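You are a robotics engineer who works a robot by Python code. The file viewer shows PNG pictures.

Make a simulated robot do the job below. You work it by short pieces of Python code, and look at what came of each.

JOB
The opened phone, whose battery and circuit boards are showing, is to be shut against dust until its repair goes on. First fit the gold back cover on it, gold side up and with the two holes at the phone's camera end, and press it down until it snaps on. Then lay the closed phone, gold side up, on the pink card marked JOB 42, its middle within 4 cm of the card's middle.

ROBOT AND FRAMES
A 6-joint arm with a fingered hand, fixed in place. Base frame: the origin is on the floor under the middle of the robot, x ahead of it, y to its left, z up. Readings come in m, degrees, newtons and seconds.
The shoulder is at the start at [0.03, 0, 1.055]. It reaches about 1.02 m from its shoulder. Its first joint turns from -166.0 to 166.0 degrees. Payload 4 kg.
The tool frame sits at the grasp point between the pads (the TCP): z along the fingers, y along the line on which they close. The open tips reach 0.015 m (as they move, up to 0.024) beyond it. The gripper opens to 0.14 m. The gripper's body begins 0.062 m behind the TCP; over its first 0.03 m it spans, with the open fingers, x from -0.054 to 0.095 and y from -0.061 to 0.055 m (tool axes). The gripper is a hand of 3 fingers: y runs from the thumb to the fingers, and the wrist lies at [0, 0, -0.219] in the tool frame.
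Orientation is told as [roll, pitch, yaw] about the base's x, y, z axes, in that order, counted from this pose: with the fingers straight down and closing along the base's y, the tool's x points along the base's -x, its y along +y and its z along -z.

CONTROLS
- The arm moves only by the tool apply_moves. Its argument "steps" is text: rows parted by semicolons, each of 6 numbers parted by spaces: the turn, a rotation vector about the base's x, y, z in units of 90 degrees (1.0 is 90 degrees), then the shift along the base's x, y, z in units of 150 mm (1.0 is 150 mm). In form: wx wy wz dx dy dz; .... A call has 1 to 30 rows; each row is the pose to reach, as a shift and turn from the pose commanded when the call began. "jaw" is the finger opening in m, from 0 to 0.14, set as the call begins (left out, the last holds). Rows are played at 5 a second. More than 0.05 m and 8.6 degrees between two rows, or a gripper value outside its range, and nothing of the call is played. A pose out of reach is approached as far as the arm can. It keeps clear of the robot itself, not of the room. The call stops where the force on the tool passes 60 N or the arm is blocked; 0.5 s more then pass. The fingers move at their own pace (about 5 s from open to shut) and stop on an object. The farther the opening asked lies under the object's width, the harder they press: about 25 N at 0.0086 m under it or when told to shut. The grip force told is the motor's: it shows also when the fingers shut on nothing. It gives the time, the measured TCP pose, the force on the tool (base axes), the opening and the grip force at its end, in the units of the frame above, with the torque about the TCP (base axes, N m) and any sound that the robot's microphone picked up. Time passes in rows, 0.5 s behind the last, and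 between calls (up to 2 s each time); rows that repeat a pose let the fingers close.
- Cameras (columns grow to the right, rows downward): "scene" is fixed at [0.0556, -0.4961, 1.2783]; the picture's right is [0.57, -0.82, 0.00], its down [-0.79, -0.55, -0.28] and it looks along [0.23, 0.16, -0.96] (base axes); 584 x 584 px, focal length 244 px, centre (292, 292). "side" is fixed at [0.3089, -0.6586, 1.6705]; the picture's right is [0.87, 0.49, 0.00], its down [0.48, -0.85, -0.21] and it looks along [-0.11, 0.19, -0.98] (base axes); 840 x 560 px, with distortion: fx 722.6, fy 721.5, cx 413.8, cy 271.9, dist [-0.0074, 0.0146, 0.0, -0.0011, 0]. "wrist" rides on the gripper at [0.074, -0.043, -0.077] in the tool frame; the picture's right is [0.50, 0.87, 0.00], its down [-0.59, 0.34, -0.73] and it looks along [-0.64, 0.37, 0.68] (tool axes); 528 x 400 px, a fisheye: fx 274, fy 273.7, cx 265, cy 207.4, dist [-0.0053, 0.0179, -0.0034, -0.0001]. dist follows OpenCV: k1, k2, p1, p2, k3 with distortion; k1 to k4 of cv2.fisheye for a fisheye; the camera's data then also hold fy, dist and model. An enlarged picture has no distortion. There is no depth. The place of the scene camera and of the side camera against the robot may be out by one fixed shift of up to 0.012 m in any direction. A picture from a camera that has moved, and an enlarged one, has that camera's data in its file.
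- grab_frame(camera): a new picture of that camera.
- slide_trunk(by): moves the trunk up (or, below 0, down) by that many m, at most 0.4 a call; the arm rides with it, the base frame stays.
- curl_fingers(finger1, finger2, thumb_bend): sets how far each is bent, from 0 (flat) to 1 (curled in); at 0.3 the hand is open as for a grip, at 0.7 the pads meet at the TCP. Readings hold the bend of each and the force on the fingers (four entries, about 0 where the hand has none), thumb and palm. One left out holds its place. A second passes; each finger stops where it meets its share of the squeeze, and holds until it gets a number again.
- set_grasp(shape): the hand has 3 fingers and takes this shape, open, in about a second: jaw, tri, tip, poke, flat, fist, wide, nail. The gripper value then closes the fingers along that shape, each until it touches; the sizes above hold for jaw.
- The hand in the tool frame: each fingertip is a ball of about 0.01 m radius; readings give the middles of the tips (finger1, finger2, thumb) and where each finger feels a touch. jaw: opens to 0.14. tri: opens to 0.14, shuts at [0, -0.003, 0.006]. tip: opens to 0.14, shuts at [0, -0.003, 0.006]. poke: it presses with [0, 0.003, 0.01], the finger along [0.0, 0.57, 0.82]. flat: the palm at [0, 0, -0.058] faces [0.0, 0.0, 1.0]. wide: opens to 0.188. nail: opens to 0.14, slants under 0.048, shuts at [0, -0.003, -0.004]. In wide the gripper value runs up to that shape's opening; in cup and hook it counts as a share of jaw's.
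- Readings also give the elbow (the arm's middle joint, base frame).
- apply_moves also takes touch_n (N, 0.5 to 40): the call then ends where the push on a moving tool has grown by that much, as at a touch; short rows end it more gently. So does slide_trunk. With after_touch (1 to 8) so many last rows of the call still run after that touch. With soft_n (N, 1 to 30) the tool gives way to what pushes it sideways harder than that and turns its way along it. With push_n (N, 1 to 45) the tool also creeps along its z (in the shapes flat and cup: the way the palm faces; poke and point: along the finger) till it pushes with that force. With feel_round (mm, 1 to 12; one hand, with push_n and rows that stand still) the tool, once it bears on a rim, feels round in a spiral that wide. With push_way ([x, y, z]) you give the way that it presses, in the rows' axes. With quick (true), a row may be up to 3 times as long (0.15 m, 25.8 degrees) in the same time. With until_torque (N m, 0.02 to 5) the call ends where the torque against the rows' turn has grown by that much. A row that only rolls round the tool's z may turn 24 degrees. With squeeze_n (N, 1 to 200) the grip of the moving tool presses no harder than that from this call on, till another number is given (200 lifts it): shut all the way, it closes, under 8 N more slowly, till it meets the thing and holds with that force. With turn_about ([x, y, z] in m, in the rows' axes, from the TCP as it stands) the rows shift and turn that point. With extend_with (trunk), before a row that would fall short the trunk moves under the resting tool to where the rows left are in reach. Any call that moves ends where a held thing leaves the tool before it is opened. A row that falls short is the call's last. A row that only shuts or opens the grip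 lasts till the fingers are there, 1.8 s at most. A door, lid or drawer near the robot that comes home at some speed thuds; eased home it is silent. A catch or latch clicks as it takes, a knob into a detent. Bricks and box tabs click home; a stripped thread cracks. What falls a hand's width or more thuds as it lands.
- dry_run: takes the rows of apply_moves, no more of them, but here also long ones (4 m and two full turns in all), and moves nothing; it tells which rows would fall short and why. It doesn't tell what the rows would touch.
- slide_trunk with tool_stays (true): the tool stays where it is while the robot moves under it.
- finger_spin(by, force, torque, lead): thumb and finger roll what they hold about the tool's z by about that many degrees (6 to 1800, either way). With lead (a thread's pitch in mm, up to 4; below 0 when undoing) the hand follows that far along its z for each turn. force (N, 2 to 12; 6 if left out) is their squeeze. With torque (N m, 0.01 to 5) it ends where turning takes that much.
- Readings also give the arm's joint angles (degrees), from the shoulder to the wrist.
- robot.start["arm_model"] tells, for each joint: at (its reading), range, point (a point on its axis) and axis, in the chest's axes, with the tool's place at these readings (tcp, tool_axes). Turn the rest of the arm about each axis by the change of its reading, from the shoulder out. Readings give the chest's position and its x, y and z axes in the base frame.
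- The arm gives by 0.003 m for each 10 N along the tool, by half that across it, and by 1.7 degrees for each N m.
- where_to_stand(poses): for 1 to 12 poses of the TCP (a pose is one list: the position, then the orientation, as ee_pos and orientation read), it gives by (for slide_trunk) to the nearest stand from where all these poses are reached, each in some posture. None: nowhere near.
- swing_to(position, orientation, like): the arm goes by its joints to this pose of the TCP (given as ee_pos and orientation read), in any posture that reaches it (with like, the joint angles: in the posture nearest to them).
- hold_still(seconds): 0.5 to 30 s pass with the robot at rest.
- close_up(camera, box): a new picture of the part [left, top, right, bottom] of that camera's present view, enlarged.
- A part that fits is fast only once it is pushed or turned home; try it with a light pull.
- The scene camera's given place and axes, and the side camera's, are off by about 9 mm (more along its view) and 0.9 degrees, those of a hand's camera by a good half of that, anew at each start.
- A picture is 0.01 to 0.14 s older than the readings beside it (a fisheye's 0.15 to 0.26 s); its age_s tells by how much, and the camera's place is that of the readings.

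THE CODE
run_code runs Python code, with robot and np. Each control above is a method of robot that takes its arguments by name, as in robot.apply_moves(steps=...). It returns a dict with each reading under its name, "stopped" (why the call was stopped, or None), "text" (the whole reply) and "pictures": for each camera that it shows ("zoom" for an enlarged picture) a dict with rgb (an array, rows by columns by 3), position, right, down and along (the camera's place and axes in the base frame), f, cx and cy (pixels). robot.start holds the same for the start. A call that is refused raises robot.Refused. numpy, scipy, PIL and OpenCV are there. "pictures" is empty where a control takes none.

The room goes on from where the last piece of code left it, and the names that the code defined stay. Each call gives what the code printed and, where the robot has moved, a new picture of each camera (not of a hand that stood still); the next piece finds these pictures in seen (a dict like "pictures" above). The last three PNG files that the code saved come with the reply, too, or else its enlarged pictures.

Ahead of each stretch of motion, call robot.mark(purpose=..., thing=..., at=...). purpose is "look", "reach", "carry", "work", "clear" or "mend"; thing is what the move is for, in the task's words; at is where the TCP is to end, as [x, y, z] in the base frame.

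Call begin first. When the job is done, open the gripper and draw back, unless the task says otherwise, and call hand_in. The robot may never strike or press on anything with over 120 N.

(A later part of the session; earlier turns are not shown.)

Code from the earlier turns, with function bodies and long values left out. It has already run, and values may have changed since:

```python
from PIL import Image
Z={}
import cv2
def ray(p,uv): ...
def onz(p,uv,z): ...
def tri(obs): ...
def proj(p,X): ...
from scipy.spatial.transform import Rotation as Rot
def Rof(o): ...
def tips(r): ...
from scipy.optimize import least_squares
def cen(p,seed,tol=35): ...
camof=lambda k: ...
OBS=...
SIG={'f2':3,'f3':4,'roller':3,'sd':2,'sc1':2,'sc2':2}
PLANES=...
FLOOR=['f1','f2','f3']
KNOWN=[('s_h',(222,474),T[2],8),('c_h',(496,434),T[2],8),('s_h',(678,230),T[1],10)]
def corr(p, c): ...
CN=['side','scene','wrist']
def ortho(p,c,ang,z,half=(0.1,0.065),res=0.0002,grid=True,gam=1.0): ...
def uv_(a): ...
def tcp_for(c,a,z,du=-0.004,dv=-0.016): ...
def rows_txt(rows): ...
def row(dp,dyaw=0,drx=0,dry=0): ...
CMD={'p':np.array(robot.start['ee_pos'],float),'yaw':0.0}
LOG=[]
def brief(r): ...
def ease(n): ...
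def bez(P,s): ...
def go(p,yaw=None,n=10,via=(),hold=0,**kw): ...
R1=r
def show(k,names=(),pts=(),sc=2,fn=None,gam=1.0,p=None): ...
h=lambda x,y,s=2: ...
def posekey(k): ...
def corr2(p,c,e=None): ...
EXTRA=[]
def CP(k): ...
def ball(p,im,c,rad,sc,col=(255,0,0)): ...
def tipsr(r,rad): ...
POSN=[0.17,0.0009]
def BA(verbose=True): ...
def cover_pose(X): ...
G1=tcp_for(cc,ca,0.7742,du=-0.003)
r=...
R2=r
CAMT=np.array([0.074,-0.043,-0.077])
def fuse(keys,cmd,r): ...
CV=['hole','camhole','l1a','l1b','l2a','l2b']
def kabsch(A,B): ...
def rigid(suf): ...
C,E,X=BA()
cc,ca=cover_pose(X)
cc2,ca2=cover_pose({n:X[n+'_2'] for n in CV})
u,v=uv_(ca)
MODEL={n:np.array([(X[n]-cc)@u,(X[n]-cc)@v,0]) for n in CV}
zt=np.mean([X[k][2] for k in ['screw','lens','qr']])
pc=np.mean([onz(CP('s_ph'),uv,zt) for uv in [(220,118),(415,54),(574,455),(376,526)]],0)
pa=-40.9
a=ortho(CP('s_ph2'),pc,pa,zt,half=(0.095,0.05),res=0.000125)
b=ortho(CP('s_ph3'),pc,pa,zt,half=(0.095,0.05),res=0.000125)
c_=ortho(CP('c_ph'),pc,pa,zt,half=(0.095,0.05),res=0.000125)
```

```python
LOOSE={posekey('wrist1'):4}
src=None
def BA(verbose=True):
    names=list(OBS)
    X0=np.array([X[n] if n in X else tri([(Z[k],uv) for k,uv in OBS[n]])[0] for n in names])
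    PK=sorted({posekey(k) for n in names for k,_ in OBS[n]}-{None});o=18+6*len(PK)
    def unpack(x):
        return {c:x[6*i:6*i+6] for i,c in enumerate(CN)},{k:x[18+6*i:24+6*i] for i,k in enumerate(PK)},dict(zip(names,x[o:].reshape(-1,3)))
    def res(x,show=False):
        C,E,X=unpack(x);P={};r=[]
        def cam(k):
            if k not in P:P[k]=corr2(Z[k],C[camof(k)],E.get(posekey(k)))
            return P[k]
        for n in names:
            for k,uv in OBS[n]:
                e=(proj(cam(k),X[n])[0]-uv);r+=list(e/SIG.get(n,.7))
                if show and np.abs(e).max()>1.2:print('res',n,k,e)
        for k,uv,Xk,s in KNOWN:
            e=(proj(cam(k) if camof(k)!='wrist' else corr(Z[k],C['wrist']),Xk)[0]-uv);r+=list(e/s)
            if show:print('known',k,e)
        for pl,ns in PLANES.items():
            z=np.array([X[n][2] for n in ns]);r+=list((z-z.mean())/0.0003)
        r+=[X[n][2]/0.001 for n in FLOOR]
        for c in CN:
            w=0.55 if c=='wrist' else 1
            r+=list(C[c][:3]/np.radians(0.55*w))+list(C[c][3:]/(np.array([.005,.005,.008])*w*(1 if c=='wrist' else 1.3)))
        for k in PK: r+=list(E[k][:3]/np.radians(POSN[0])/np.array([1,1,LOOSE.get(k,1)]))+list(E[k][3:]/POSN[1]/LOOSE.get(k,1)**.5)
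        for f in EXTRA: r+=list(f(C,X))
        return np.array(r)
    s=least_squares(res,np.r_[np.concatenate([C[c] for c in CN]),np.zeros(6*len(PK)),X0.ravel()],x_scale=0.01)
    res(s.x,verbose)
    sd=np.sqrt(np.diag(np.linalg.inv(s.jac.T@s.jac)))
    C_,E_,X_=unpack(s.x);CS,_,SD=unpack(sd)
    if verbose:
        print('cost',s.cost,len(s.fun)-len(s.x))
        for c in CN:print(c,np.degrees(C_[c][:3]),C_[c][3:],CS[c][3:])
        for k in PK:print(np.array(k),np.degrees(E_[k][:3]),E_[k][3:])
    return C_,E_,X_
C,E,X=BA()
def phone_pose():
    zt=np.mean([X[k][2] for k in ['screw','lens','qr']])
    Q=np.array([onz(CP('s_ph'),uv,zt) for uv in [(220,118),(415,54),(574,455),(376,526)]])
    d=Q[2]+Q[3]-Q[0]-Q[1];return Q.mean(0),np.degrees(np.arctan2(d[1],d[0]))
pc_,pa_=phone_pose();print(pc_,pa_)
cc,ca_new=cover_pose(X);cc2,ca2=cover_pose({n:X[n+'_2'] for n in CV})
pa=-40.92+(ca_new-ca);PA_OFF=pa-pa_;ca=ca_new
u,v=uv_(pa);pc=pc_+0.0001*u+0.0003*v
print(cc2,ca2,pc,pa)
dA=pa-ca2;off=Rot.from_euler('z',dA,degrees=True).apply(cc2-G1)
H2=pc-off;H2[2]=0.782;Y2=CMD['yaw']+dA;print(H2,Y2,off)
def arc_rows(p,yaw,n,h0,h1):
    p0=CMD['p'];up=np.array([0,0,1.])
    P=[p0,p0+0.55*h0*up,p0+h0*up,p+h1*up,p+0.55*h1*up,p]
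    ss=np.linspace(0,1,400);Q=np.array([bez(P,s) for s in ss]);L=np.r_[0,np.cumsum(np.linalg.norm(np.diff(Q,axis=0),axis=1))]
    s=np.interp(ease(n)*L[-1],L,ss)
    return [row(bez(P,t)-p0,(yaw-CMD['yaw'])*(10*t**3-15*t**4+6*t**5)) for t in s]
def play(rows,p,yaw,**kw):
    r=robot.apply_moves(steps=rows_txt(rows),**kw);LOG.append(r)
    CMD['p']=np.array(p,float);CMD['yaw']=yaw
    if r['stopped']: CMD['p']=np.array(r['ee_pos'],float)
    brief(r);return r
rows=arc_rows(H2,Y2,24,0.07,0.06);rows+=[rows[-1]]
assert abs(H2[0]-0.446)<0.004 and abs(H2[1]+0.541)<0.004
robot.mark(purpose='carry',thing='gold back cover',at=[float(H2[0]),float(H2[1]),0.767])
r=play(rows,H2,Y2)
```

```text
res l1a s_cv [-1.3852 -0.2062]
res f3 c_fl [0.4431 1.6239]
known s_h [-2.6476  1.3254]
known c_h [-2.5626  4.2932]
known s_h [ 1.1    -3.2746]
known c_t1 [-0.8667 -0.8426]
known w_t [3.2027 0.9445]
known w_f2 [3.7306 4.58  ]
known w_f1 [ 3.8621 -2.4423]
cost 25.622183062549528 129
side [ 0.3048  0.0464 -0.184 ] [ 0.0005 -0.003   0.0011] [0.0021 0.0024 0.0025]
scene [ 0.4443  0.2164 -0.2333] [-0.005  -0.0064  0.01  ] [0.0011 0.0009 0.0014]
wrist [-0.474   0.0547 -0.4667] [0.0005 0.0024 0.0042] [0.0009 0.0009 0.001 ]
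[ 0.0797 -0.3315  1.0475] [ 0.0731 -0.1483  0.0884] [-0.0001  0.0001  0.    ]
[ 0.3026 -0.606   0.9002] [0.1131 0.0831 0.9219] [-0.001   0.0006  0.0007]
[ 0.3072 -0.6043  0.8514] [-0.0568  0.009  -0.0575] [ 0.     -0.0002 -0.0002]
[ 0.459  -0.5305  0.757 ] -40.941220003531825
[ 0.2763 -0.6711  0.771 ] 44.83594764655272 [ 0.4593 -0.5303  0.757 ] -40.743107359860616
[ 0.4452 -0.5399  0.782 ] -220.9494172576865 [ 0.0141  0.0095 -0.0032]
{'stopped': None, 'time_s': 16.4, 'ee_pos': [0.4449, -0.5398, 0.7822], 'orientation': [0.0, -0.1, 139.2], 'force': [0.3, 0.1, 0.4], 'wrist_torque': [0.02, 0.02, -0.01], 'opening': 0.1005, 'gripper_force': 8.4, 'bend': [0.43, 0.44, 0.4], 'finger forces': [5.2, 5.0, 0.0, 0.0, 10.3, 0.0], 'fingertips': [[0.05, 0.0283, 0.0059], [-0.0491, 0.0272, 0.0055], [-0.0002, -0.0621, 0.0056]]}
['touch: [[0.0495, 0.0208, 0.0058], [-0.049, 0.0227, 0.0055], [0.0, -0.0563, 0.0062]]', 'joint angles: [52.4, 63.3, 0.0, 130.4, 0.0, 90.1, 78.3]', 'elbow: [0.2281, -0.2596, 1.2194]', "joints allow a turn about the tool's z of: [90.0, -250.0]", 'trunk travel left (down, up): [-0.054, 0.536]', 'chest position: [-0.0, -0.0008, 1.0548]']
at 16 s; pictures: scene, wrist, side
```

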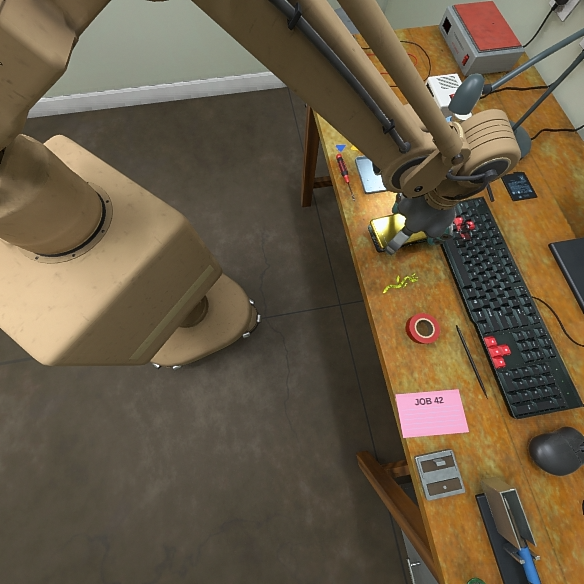

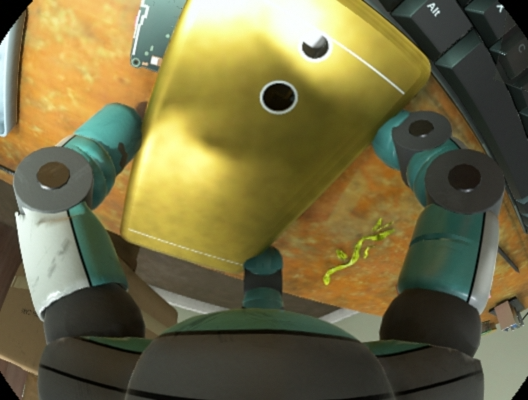

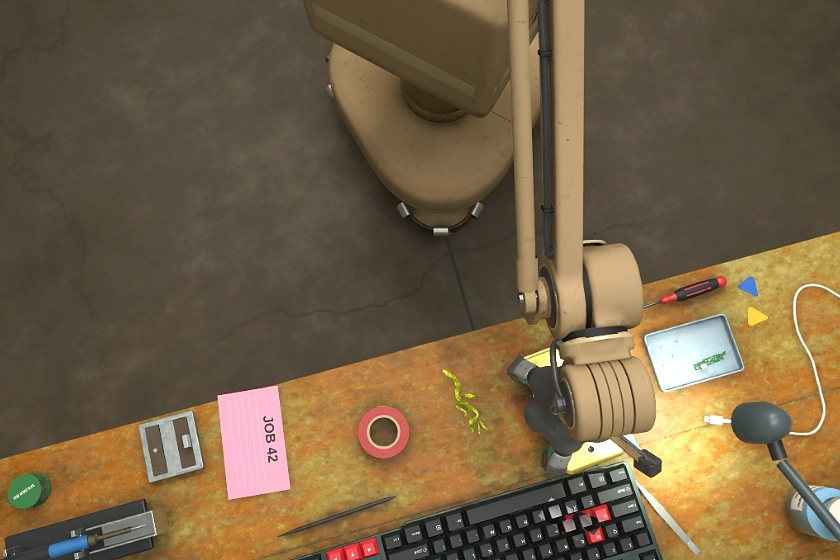

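```python
Z['wrist3']=seen['wrist'];R3=r
Z['s_h2']=robot.close_up(camera='side',box=[530,410,670,504])['pictures']['zoom']
Z['s_h3']=robot.close_up(camera='side',box=[490,332,630,426])['pictures']['zoom']
Z['c_h3']=robot.close_up(camera='scene',box=[355,180,455,280])['pictures']['zoom']
Z['w_a3']=robot.close_up(camera='wrist',box=[240,0,430,130])['pictures']['zoom']
Z['w_b3']=robot.close_up(camera='wrist',box=[105,185,275,325])['pictures']['zoom']
Z['w_c3']=robot.close_up(camera='wrist',box=[110,0,230,100])['pictures']['zoom']
Z['w_d3']=robot.close_up(camera='wrist',box=[300,195,410,305])['pictures']['zoom']
Z['w_e3']=robot.close_up(camera='wrist',box=[380,0,520,100])['pictures']['zoom']
fuse(['wrist3','w_a3','w_b3','w_c3','w_d3','w_e3'],H2,R3)
u,v=uv_(pa)
pred=[np.array([pc[0],pc[1],0.7788])+MODEL[n][0]*u+MODEL[n][1]*v for n in CV]
show('s_h2',pts=pred);show('s_h3',pts=pred);show('c_h3',pts=pred)
```

```text
[ 0.0005  0.0004 -0.0008]
s_h2  [321.1574 139.6601]
s_h2  [357.5007 236.1323]
s_h2  [518.2206 201.5164]
s_h2  [211.2554 314.8737]
s_h2  [ 291.6251 -362.5356]
s_h2  [  -9.3743 -254.7243]
s_h3  [561.2574 607.5601]
s_h3  [597.6007 704.0323]
s_h3  [758.3206 669.4164]
s_h3  [451.3554 782.7737]
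s_h3  [531.7251 105.3644]
s_h3  [230.7257 213.1757]
c_h3  [384.2159 249.9572]
c_h3  [431.3795 239.8202]
c_h3  [408.7577 167.4878]
c_h3  [476.3623 310.4121]
c_h3  [126.4244 231.2598]
c_h3  [186.1152 379.3414]
at 16 s; pictures: s_h2.png, s_h3.png, c_h3.png
```

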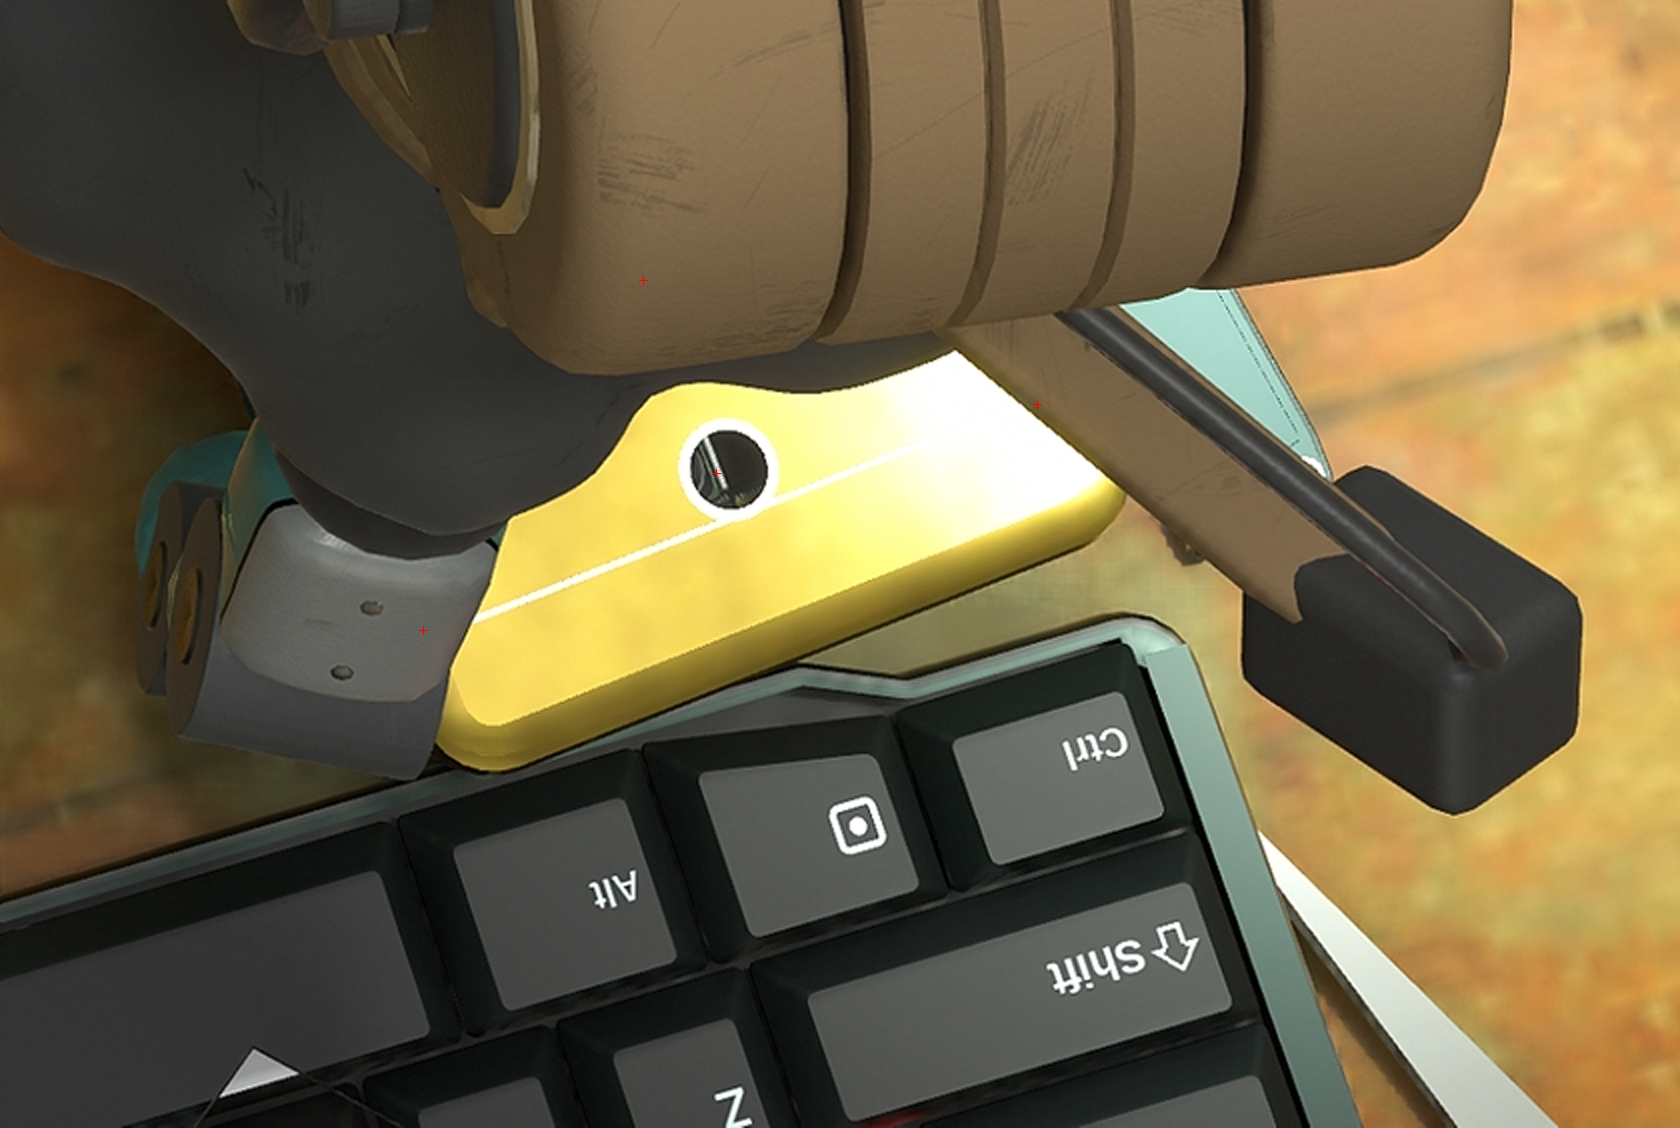

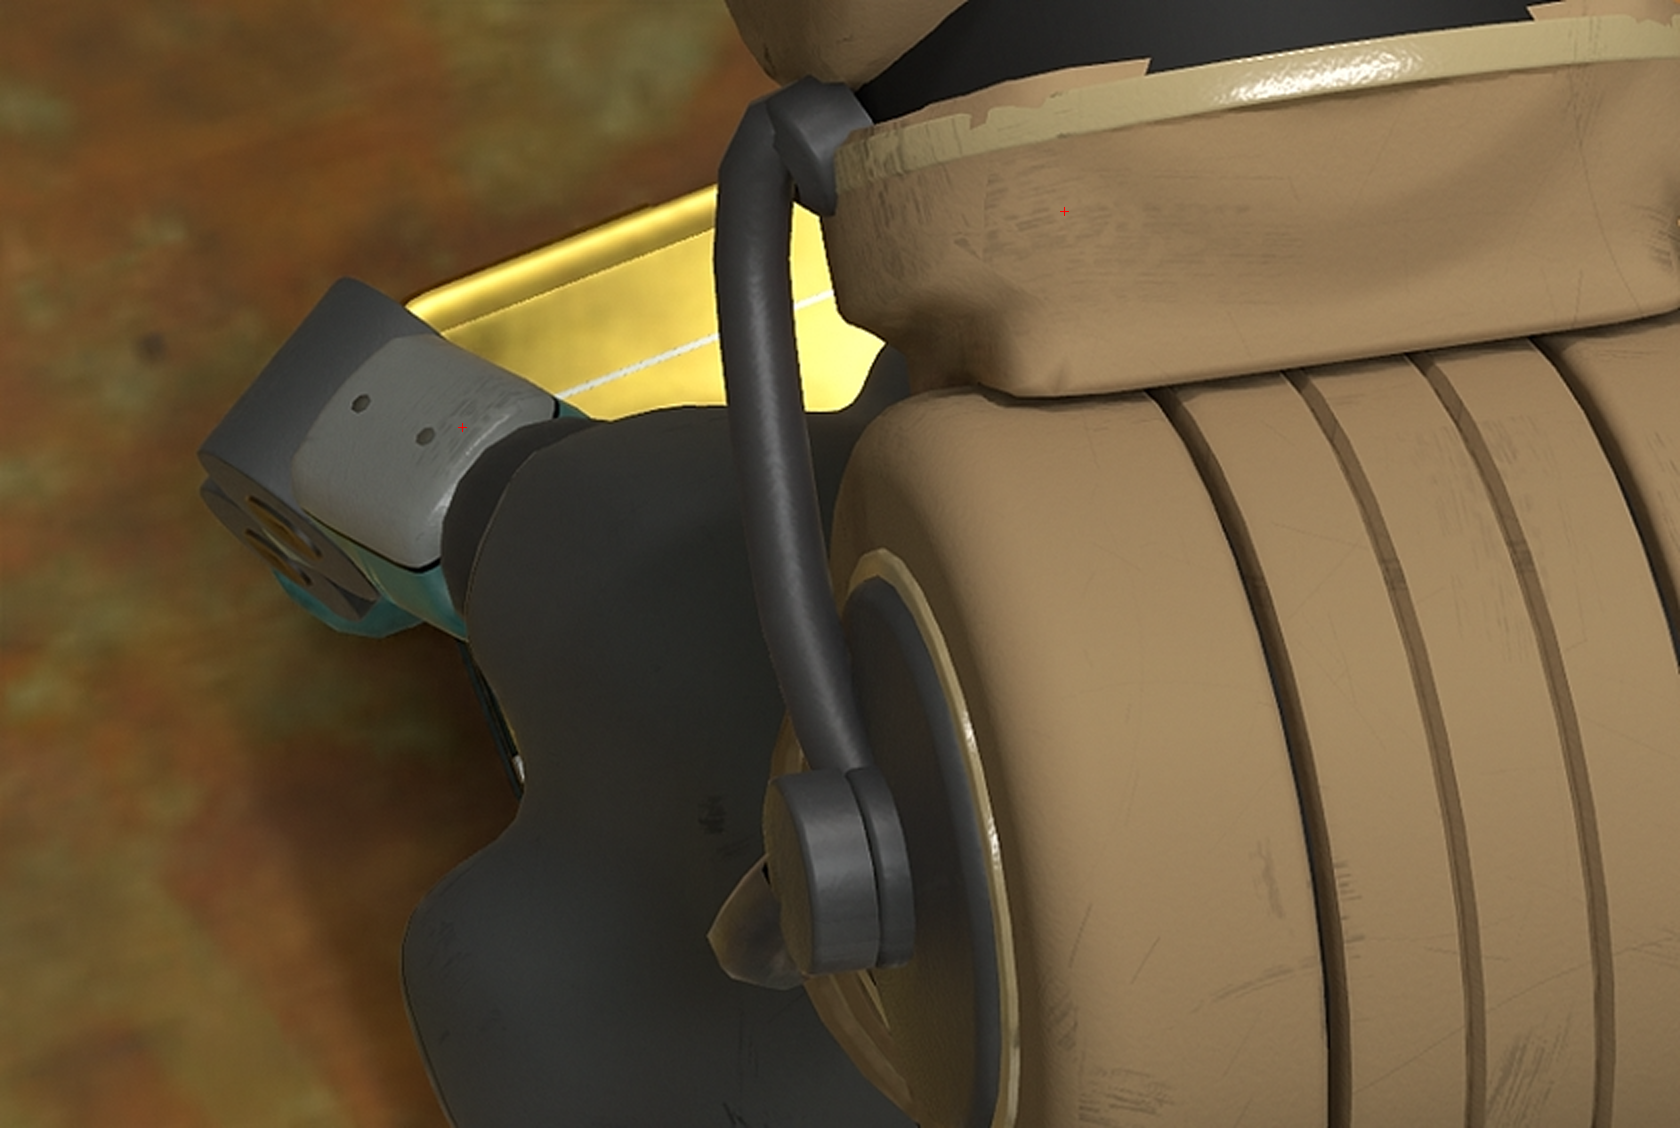

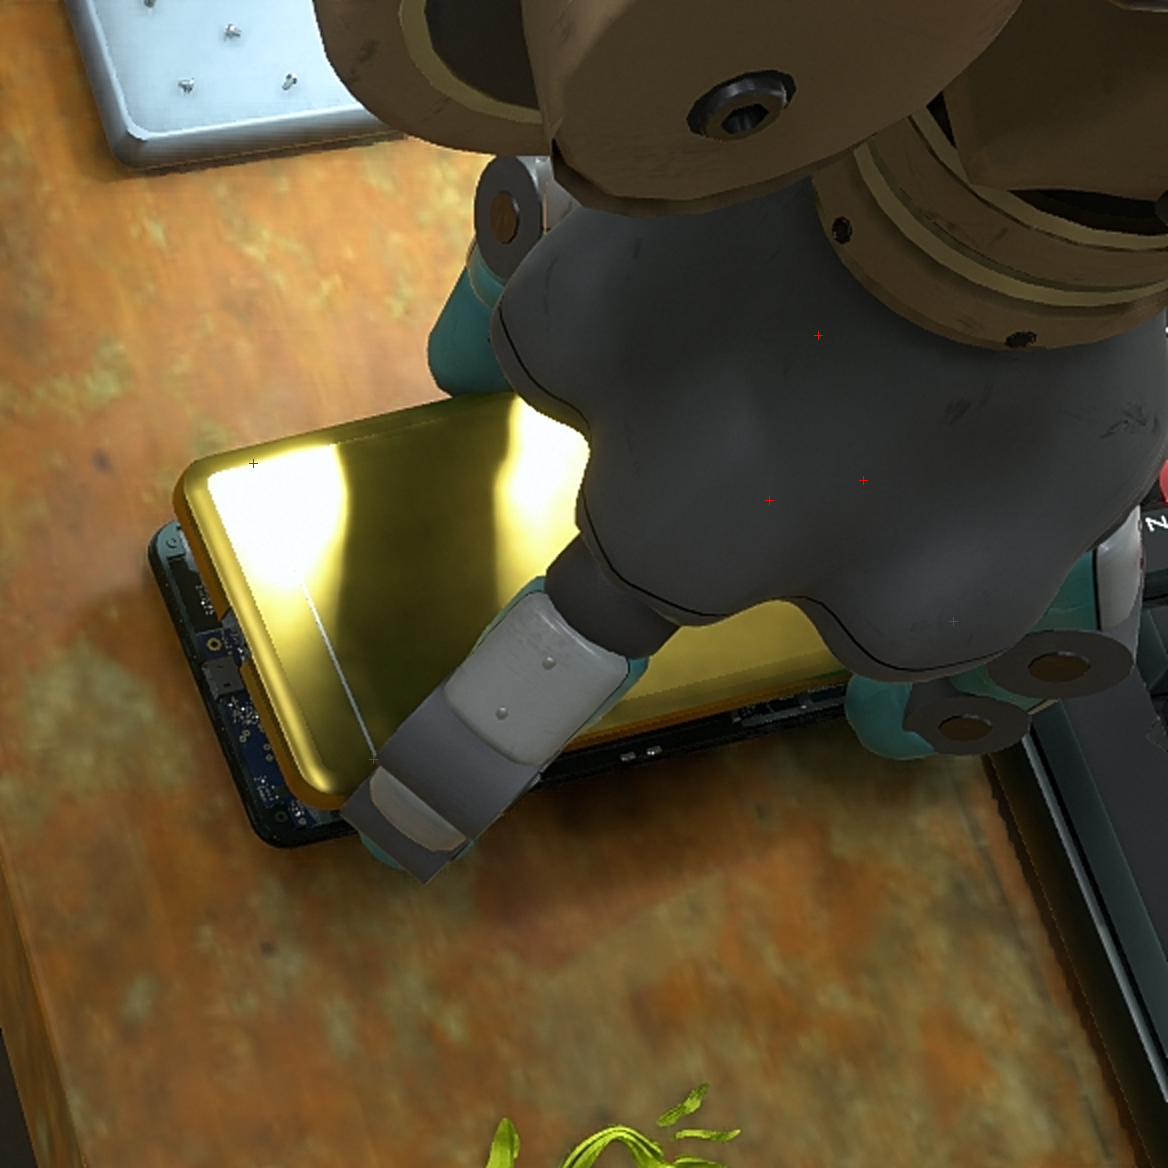

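```python
show('w_a3',pts=pred);show('w_b3',pts=pred);show('w_c3',['b1','b2'],pts=pred)
```

```text
w_a3  [ 93.3362 415.6833]
w_a3  [179.023  287.5377]
w_a3  [-46.6164  51.1873]
w_a3  [374.2381 390.2413]
w_a3  [-228.8041  676.134 ]
w_a3  [ 12.6083 747.2199]
w_b3  [ 545.2783 -181.0362]
w_b3  [ 659.8586 -352.3922]
w_b3  [ 358.1339 -668.4396]
w_b3  [ 920.8998 -215.0572]
w_b3  [114.5128 167.238 ]
w_b3  [437.3291 262.2939]
w_c3 b1 [191.4739 355.5188]
w_c3 b2 [298.0108 404.8606]
w_c3  [682.1049 526.2626]
w_c3  [808.2165 337.6615]
w_c3  [476.1263 -10.1928]
w_c3  [1095.5288  488.8178]
w_c3  [207.9873 909.5871]
w_c3  [ 563.2917 1014.2094]
at 16 s; pictures: w_a3.png, w_b3.png, w_c3.png
```

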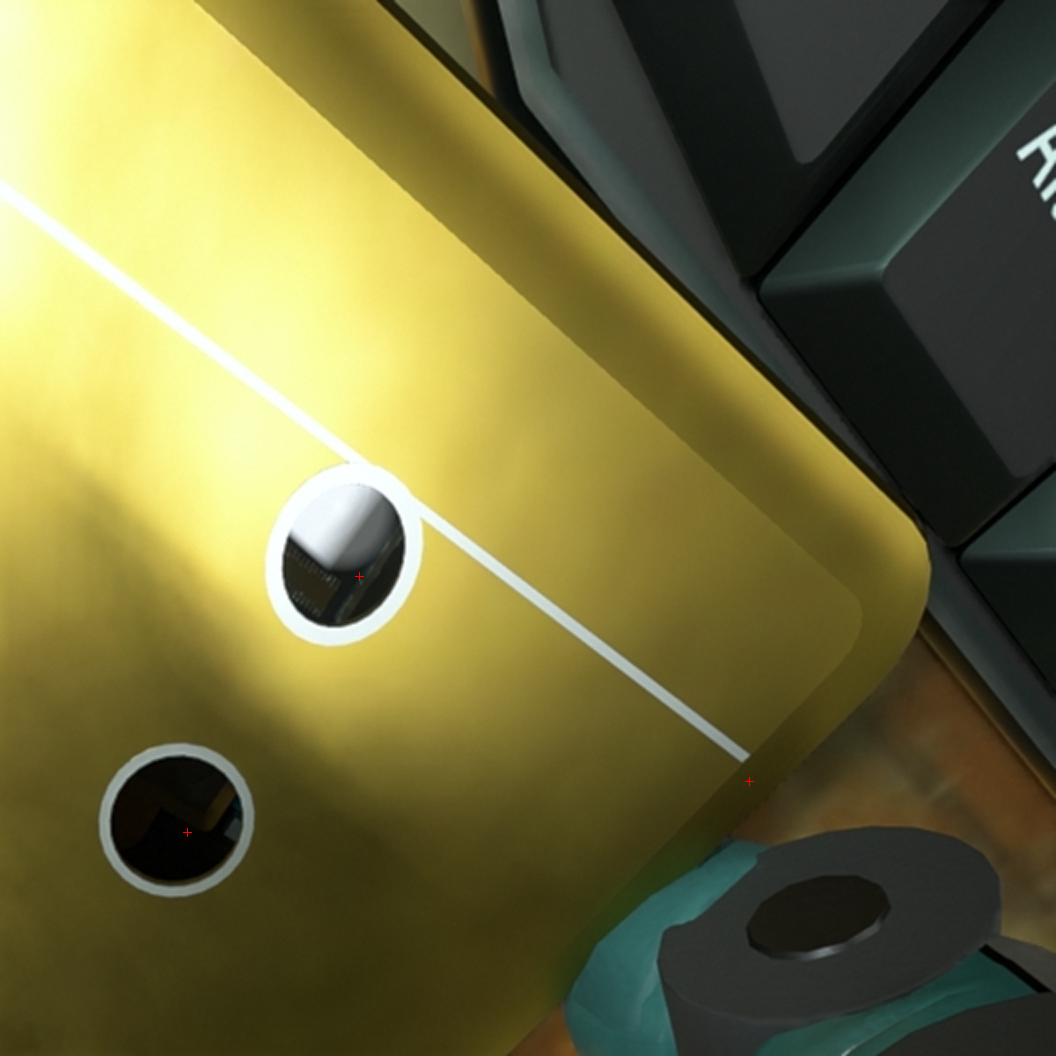

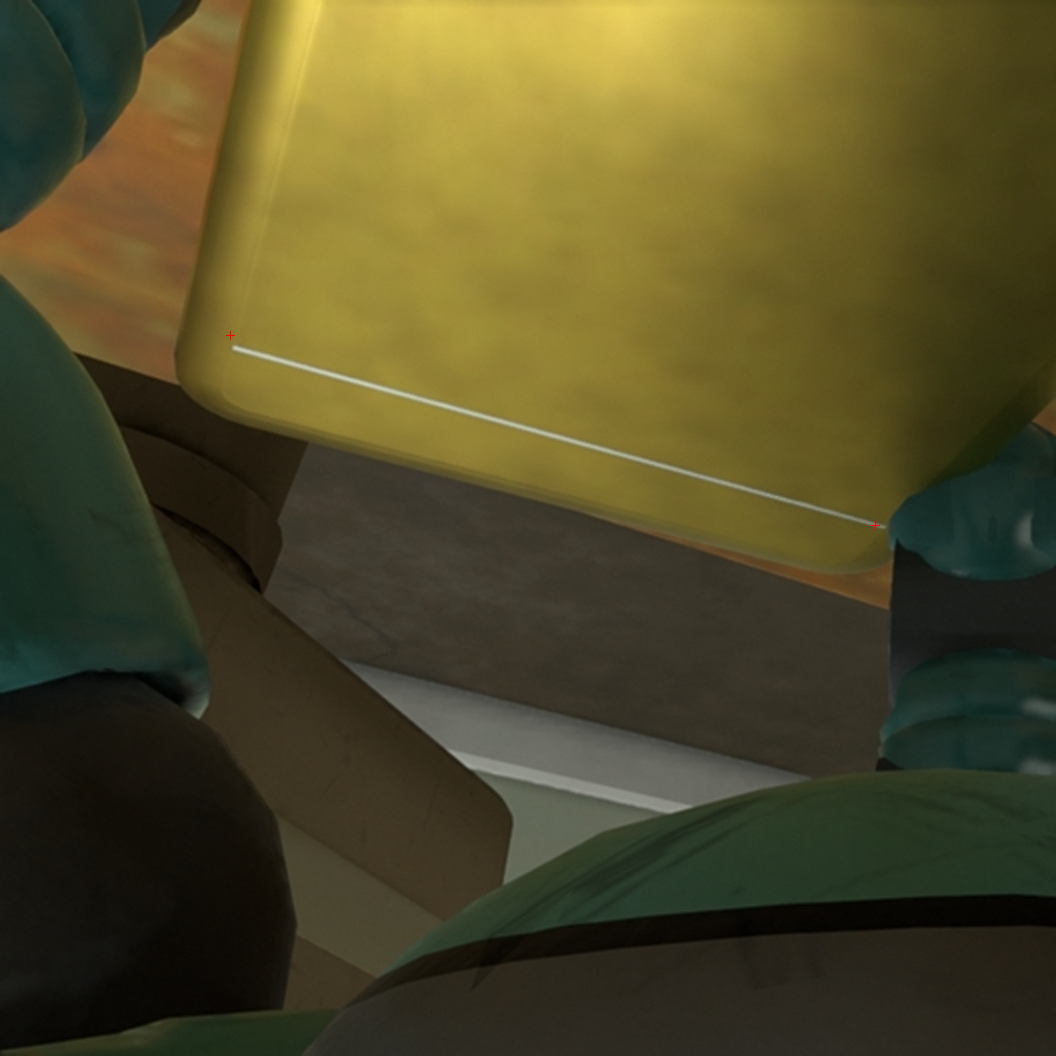

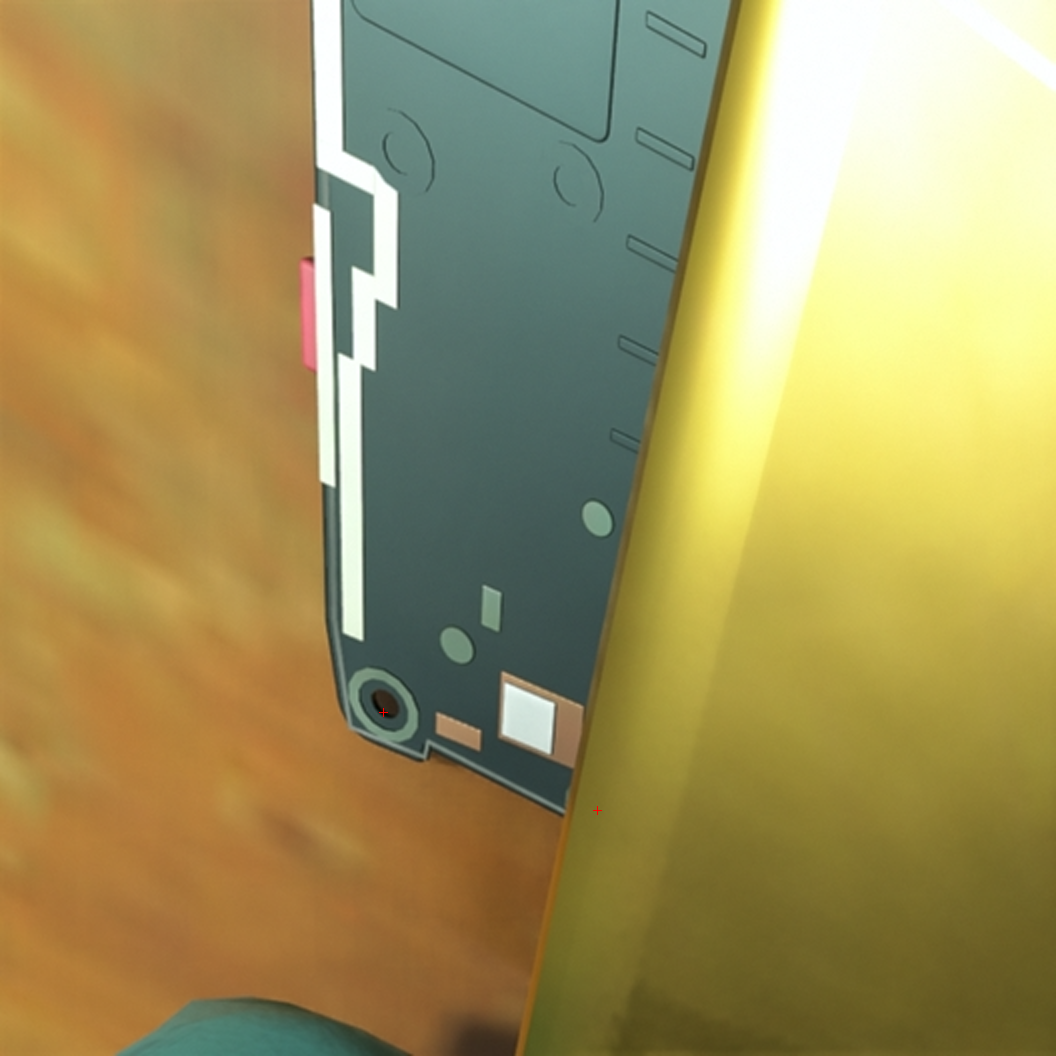

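```python
G_={'g1':[('s_cv',(623.5,71)),('c_cv',(51,76))],'g2':[('s_cv',(669,196)),('c_cv',(167,47))],'alt':[('s_ph2',h(616,892)),('c_ph2',(467,332))]}
for n in G_: X[n]=tri([(CP(k),uv) for k,uv in G_[n]])[0];print(n,tri([(CP(k),uv) for k,uv in G_[n]]))
show('w_d3',['g1','g2']);show('w_e3',['alt'],gam=0.7)
```

```text
g1 (array([ 0.3022, -0.569 ,  0.7518]), [np.float64(0.00011887361961598128), np.float64(0.00011887361961612856)])
g2 (array([ 0.3378, -0.5996,  0.752 ]), [np.float64(0.0002518550159099187), np.float64(0.0002518550159097968)])
alt (array([ 0.5131, -0.6071,  0.7702]), [np.float64(0.00010490873888792839), np.float64(0.00010490873888788472)])
w_d3 g1 [115.3285 377.7106]
w_d3 g2 [281.6212 279.1251]
w_e3 alt [138.8883 334.9524]
at 16 s; pictures: w_d3.png, w_e3.png
```

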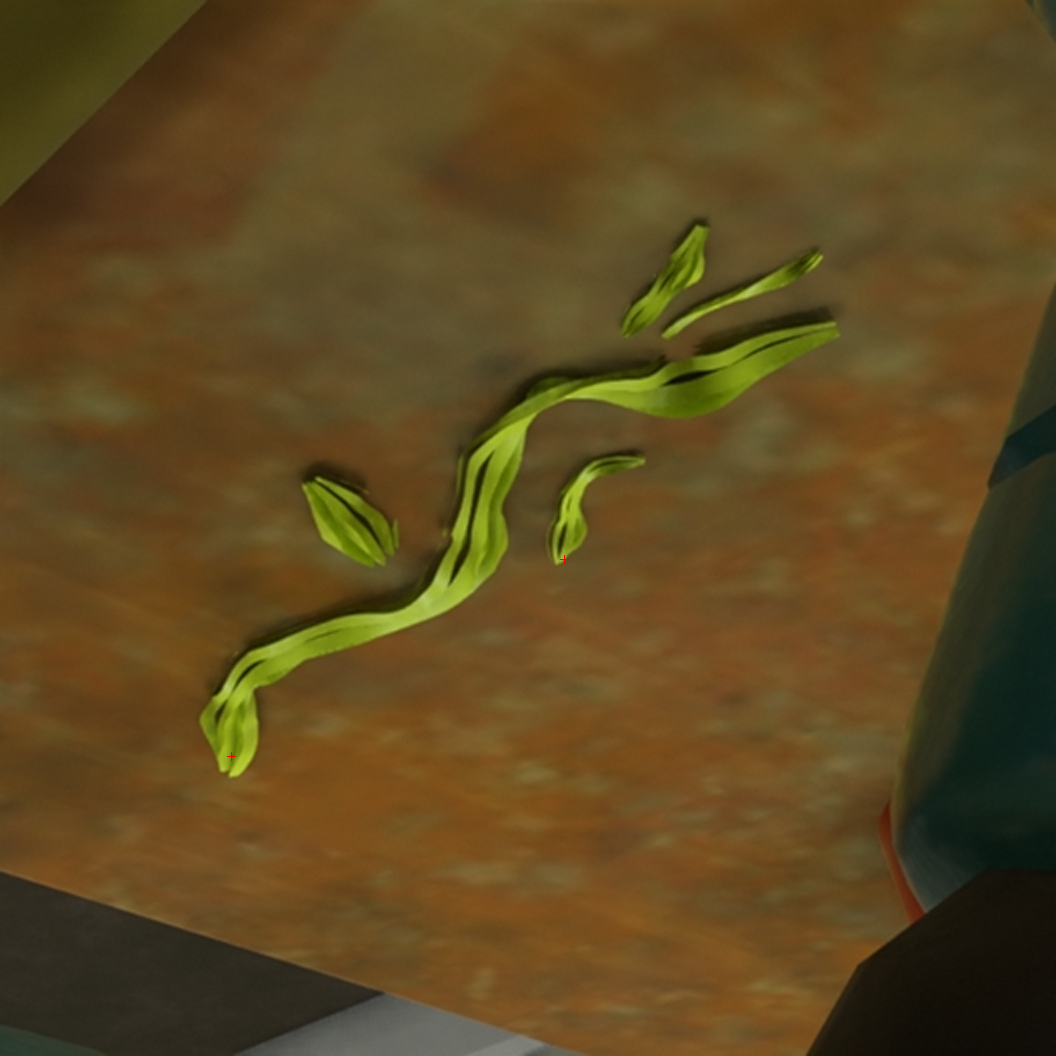

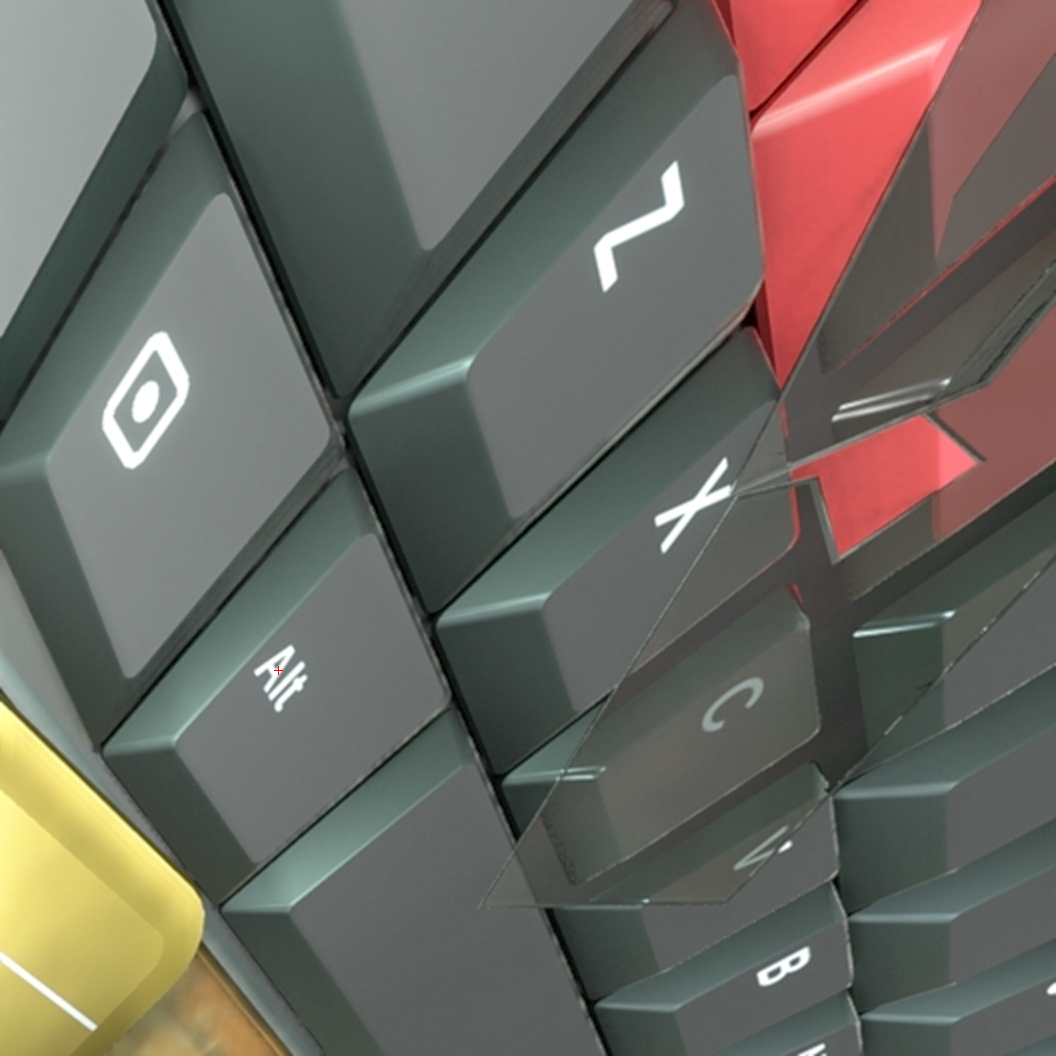

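```python
from scipy.ndimage import map_coordinates
def linepts(k,a,b,ch=2,w=5,n=25):
    im=Z[k]['rgb'][...,ch].astype(float);a=np.array(a);b=np.array(b);d=(b-a)/np.linalg.norm(b-a);nn=np.array([-d[1],d[0]])
    t=np.linspace(0,1,n);o=[]
    s=np.linspace(-w,w,8*w+1)
    for tt in t:
        q=a+(b-a)*tt+s[:,None]*nn;val=map_coordinates(im,[q[:,1],q[:,0]],order=1)
        val=np.clip(val-(0.5*val.max()+0.5*np.median(val)),0,None);o.append((val*s).sum()/val.sum())
    c=np.polyfit(t,o,1);print(k,c,np.std(o-np.polyval(c,t)))
    return [(k,a+nn*c[1]),(k,b+nn*(c[0]+c[1]))]
L1=linepts('s_h2',h(495,611),h(690,534))+linepts('s_h2',h(795,494),h(880,462))+linepts('w_a3',h(60,232),h(330,443),w=10)
L2=linepts('s_h3',h(575,392),h(708,341))+linepts('s_h3',h(800,306),h(826,296),n=10)+linepts('c_h3',h(314,613),h(372,746),w=4)
OBS['hole_3']=[('w_a3',h(176,821))];OBS['camhole_3']=[('w_a3',h(343.5,556)),('s_h2',h(729,469))]
OBS['l1b_3']=[('w_a3',h(749,760))];OBS['l2a_3']=[('w_b3',h(233,347.5))];OBS['l2b_3']=[('w_b3',h(885,527))];OBS['l1a_3']=[]
for n,P in zip(CV,pred):X[n+'_3']=P
OBS['b1'].append(('w_c3',h(383.5,705)))
OBS['win']=[('s_h2',h(858,826)),('c_ph2',(423,222)),('w_e3',h(146,402))]
OBS['g1']=G_['g1']+[('w_d3',h(229,775))];OBS['g2']=G_['g2']+[('w_d3',h(559,564))];SIG['g1']=SIG['g2']=1.5
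def lineres(L,a,b,C,X):
    out=[]
    for k,q in L:
        if camof(k)=='wrist':continue
        P=proj(corr(Z[k],C[camof(k)]),np.array([X[a],X[b]]));d=P[1]-P[0];d/=np.linalg.norm(d);e=q-P[0]
        out.append((d[0]*e[1]-d[1]*e[0])/0.4)
    return out
EXTRA[2:]=[rigid('_3'),lambda C,X:lineres(L1,'l1a_3','l1b_3',C,X)+lineres(L2,'l2a_3','l2b_3',C,X)]
C,E,X=BA();print(np.array(EXTRA[3](C,X)))
def rel(suf):
    pc_,pa_=phone_pose();pa=pa_+PA_OFF;u,v=uv_(pa);pc=pc_+0.0001*u+0.0003*v
    c3,a3=cover_pose({n:X[n+suf] for n in CV})
    print('phone',pc,pa,'cover',c3,a3,'du,dv,da',(c3-pc)@u,(c3-pc)@v,a3-pa,'z',np.array([X[n+suf][2] for n in CV]))
    return pc,pa,c3,a3
pc,pa,c3,a3=rel('_3')
print('desk',X['c1'][2],X['g1'],X['g2'])
a=ortho(CP('s_ph2'),pc,pa,pc[2]-0.001,half=(0.095,0.05),res=0.000125);b=ortho(CP('s_ph3'),pc,pa,pc[2]-0.001,half=(0.095,0.05),res=0.000125)
a[:,:830]=b[:,:830]
# phone's long edge direction, from the picture
g=ortho(CP('s_ph'),pc,pa,pc[2]-0.001,half=(0.095,0.05),res=0.000125,grid=False).astype(float);g=g[...,0]-g[...,2]
for nm,y0,y1,xr in [('top',90,118,np.r_[280:340,390:430,480:540,590:750,800:870,1000:1290]),('bot',690,718,np.r_[240:350,400:540,620:760,850:1150])]:
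    e=[y0+0.5+np.argmax(np.abs(np.diff(cv2.GaussianBlur(g[y0:y1,x-3:x+4].mean(1),(0,0),1.5).ravel()))) for x in xr];c=np.polyfit(xr-760,e,1);print(nm,np.degrees(-c[0]),(400-c[1])*0.125)
cv2.rectangle(a,(760-591,400-296),(760+591,400+296),(255,0,0),1)
Image.fromarray(a).save('o2.png')
a=ortho(CP('s_h2'),pc,pa,c3[2]-0.003,half=(0.095,0.05),res=0.000125);b=ortho(CP('s_h3'),pc,pa,c3[2]-0.003,half=(0.095,0.05),res=0.000125)
a[:,:830]=b[:,:830];cv2.rectangle(a,(760-603,400-306),(760+603,400+306),(255,0,0),1)
Image.fromarray(a).save('o3.png')
```

```text
s_h2 [ 0.1538 -0.0953] 0.048957015293156346
s_h2 [-0.6632 -0.4824] 0.059197675531316676
w_a3 [-1.7003  0.4866] 0.03208106161414826
s_h3 [ 0.0499 -0.9324] 0.09800677819718125
s_h3 [ 0.0437 -0.8716] 0.03755958210252442
c_h3 [ 0.9146 -0.4102] 0.050718144483715345
res l1a s_cv [-1.2096 -0.2833]
res f2 c_fl [-1.2751  0.1248]
res f3 c_fl [-0.2185  1.8651]
known s_h [-3.0862  1.1934]
known c_h [-2.034  4.403]
known s_h [ 0.445  -3.5246]
known c_t1 [-1.0905 -1.1734]
known w_t [2.3687 0.0335]
known w_f2 [2.7167 4.7863]
known w_f1 [ 4.3779 -2.4335]
cost 31.812076152602565 162
side [ 0.3239 -0.016  -0.1641] [ 0.0014 -0.0027  0.0007] [0.0017 0.0022 0.0017]
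scene [ 0.4192  0.2829 -0.2216] [-0.0055 -0.0066  0.0099] [0.0009 0.0008 0.0012]
wrist [-0.4713  0.055  -0.534 ] [0.0006 0.0024 0.0044] [0.0005 0.0009 0.0008]
[ 0.0797 -0.3315  1.0475] [ 0.0801 -0.1362  0.0167] [-0.0001  0.0001 -0.    ]
[ 0.3026 -0.606   0.9002] [0.1073 0.0585 0.8655] [-0.001   0.0005  0.001 ]
[ 0.3072 -0.6043  0.8514] [-0.0637 -0.0072 -0.1049] [ 0.     -0.0002 -0.    ]
[ 0.5291 -0.5559  0.8593] [ 0.0685 -0.0079  0.1415] [-0.     -0.     -0.0002]
[ 0.4833  0.0753 -0.2841 -0.455   0.3458  0.2904 -0.0137 -0.0743 -0.2071  0.0151]
phone [ 0.4592 -0.5306  0.7572] -40.75744490077365 cover [ 0.4596 -0.5303  0.7788] -39.481703050724526 du,dv,da 7.395270022183947e-05 0.0004261345148365138 1.2757418500491227 z [0.7786 0.7784 0.7784 0.7784 0.7795 0.7789]
desk 0.7526922601986098 [ 0.3018 -0.5691  0.7533] [ 0.3377 -0.5996  0.752 ]
top 0.08755753735314885 36.96791540384001
bot 0.086668928101263 -38.13745997907063
at 16 s; pictures: o2.png, o3.png
```

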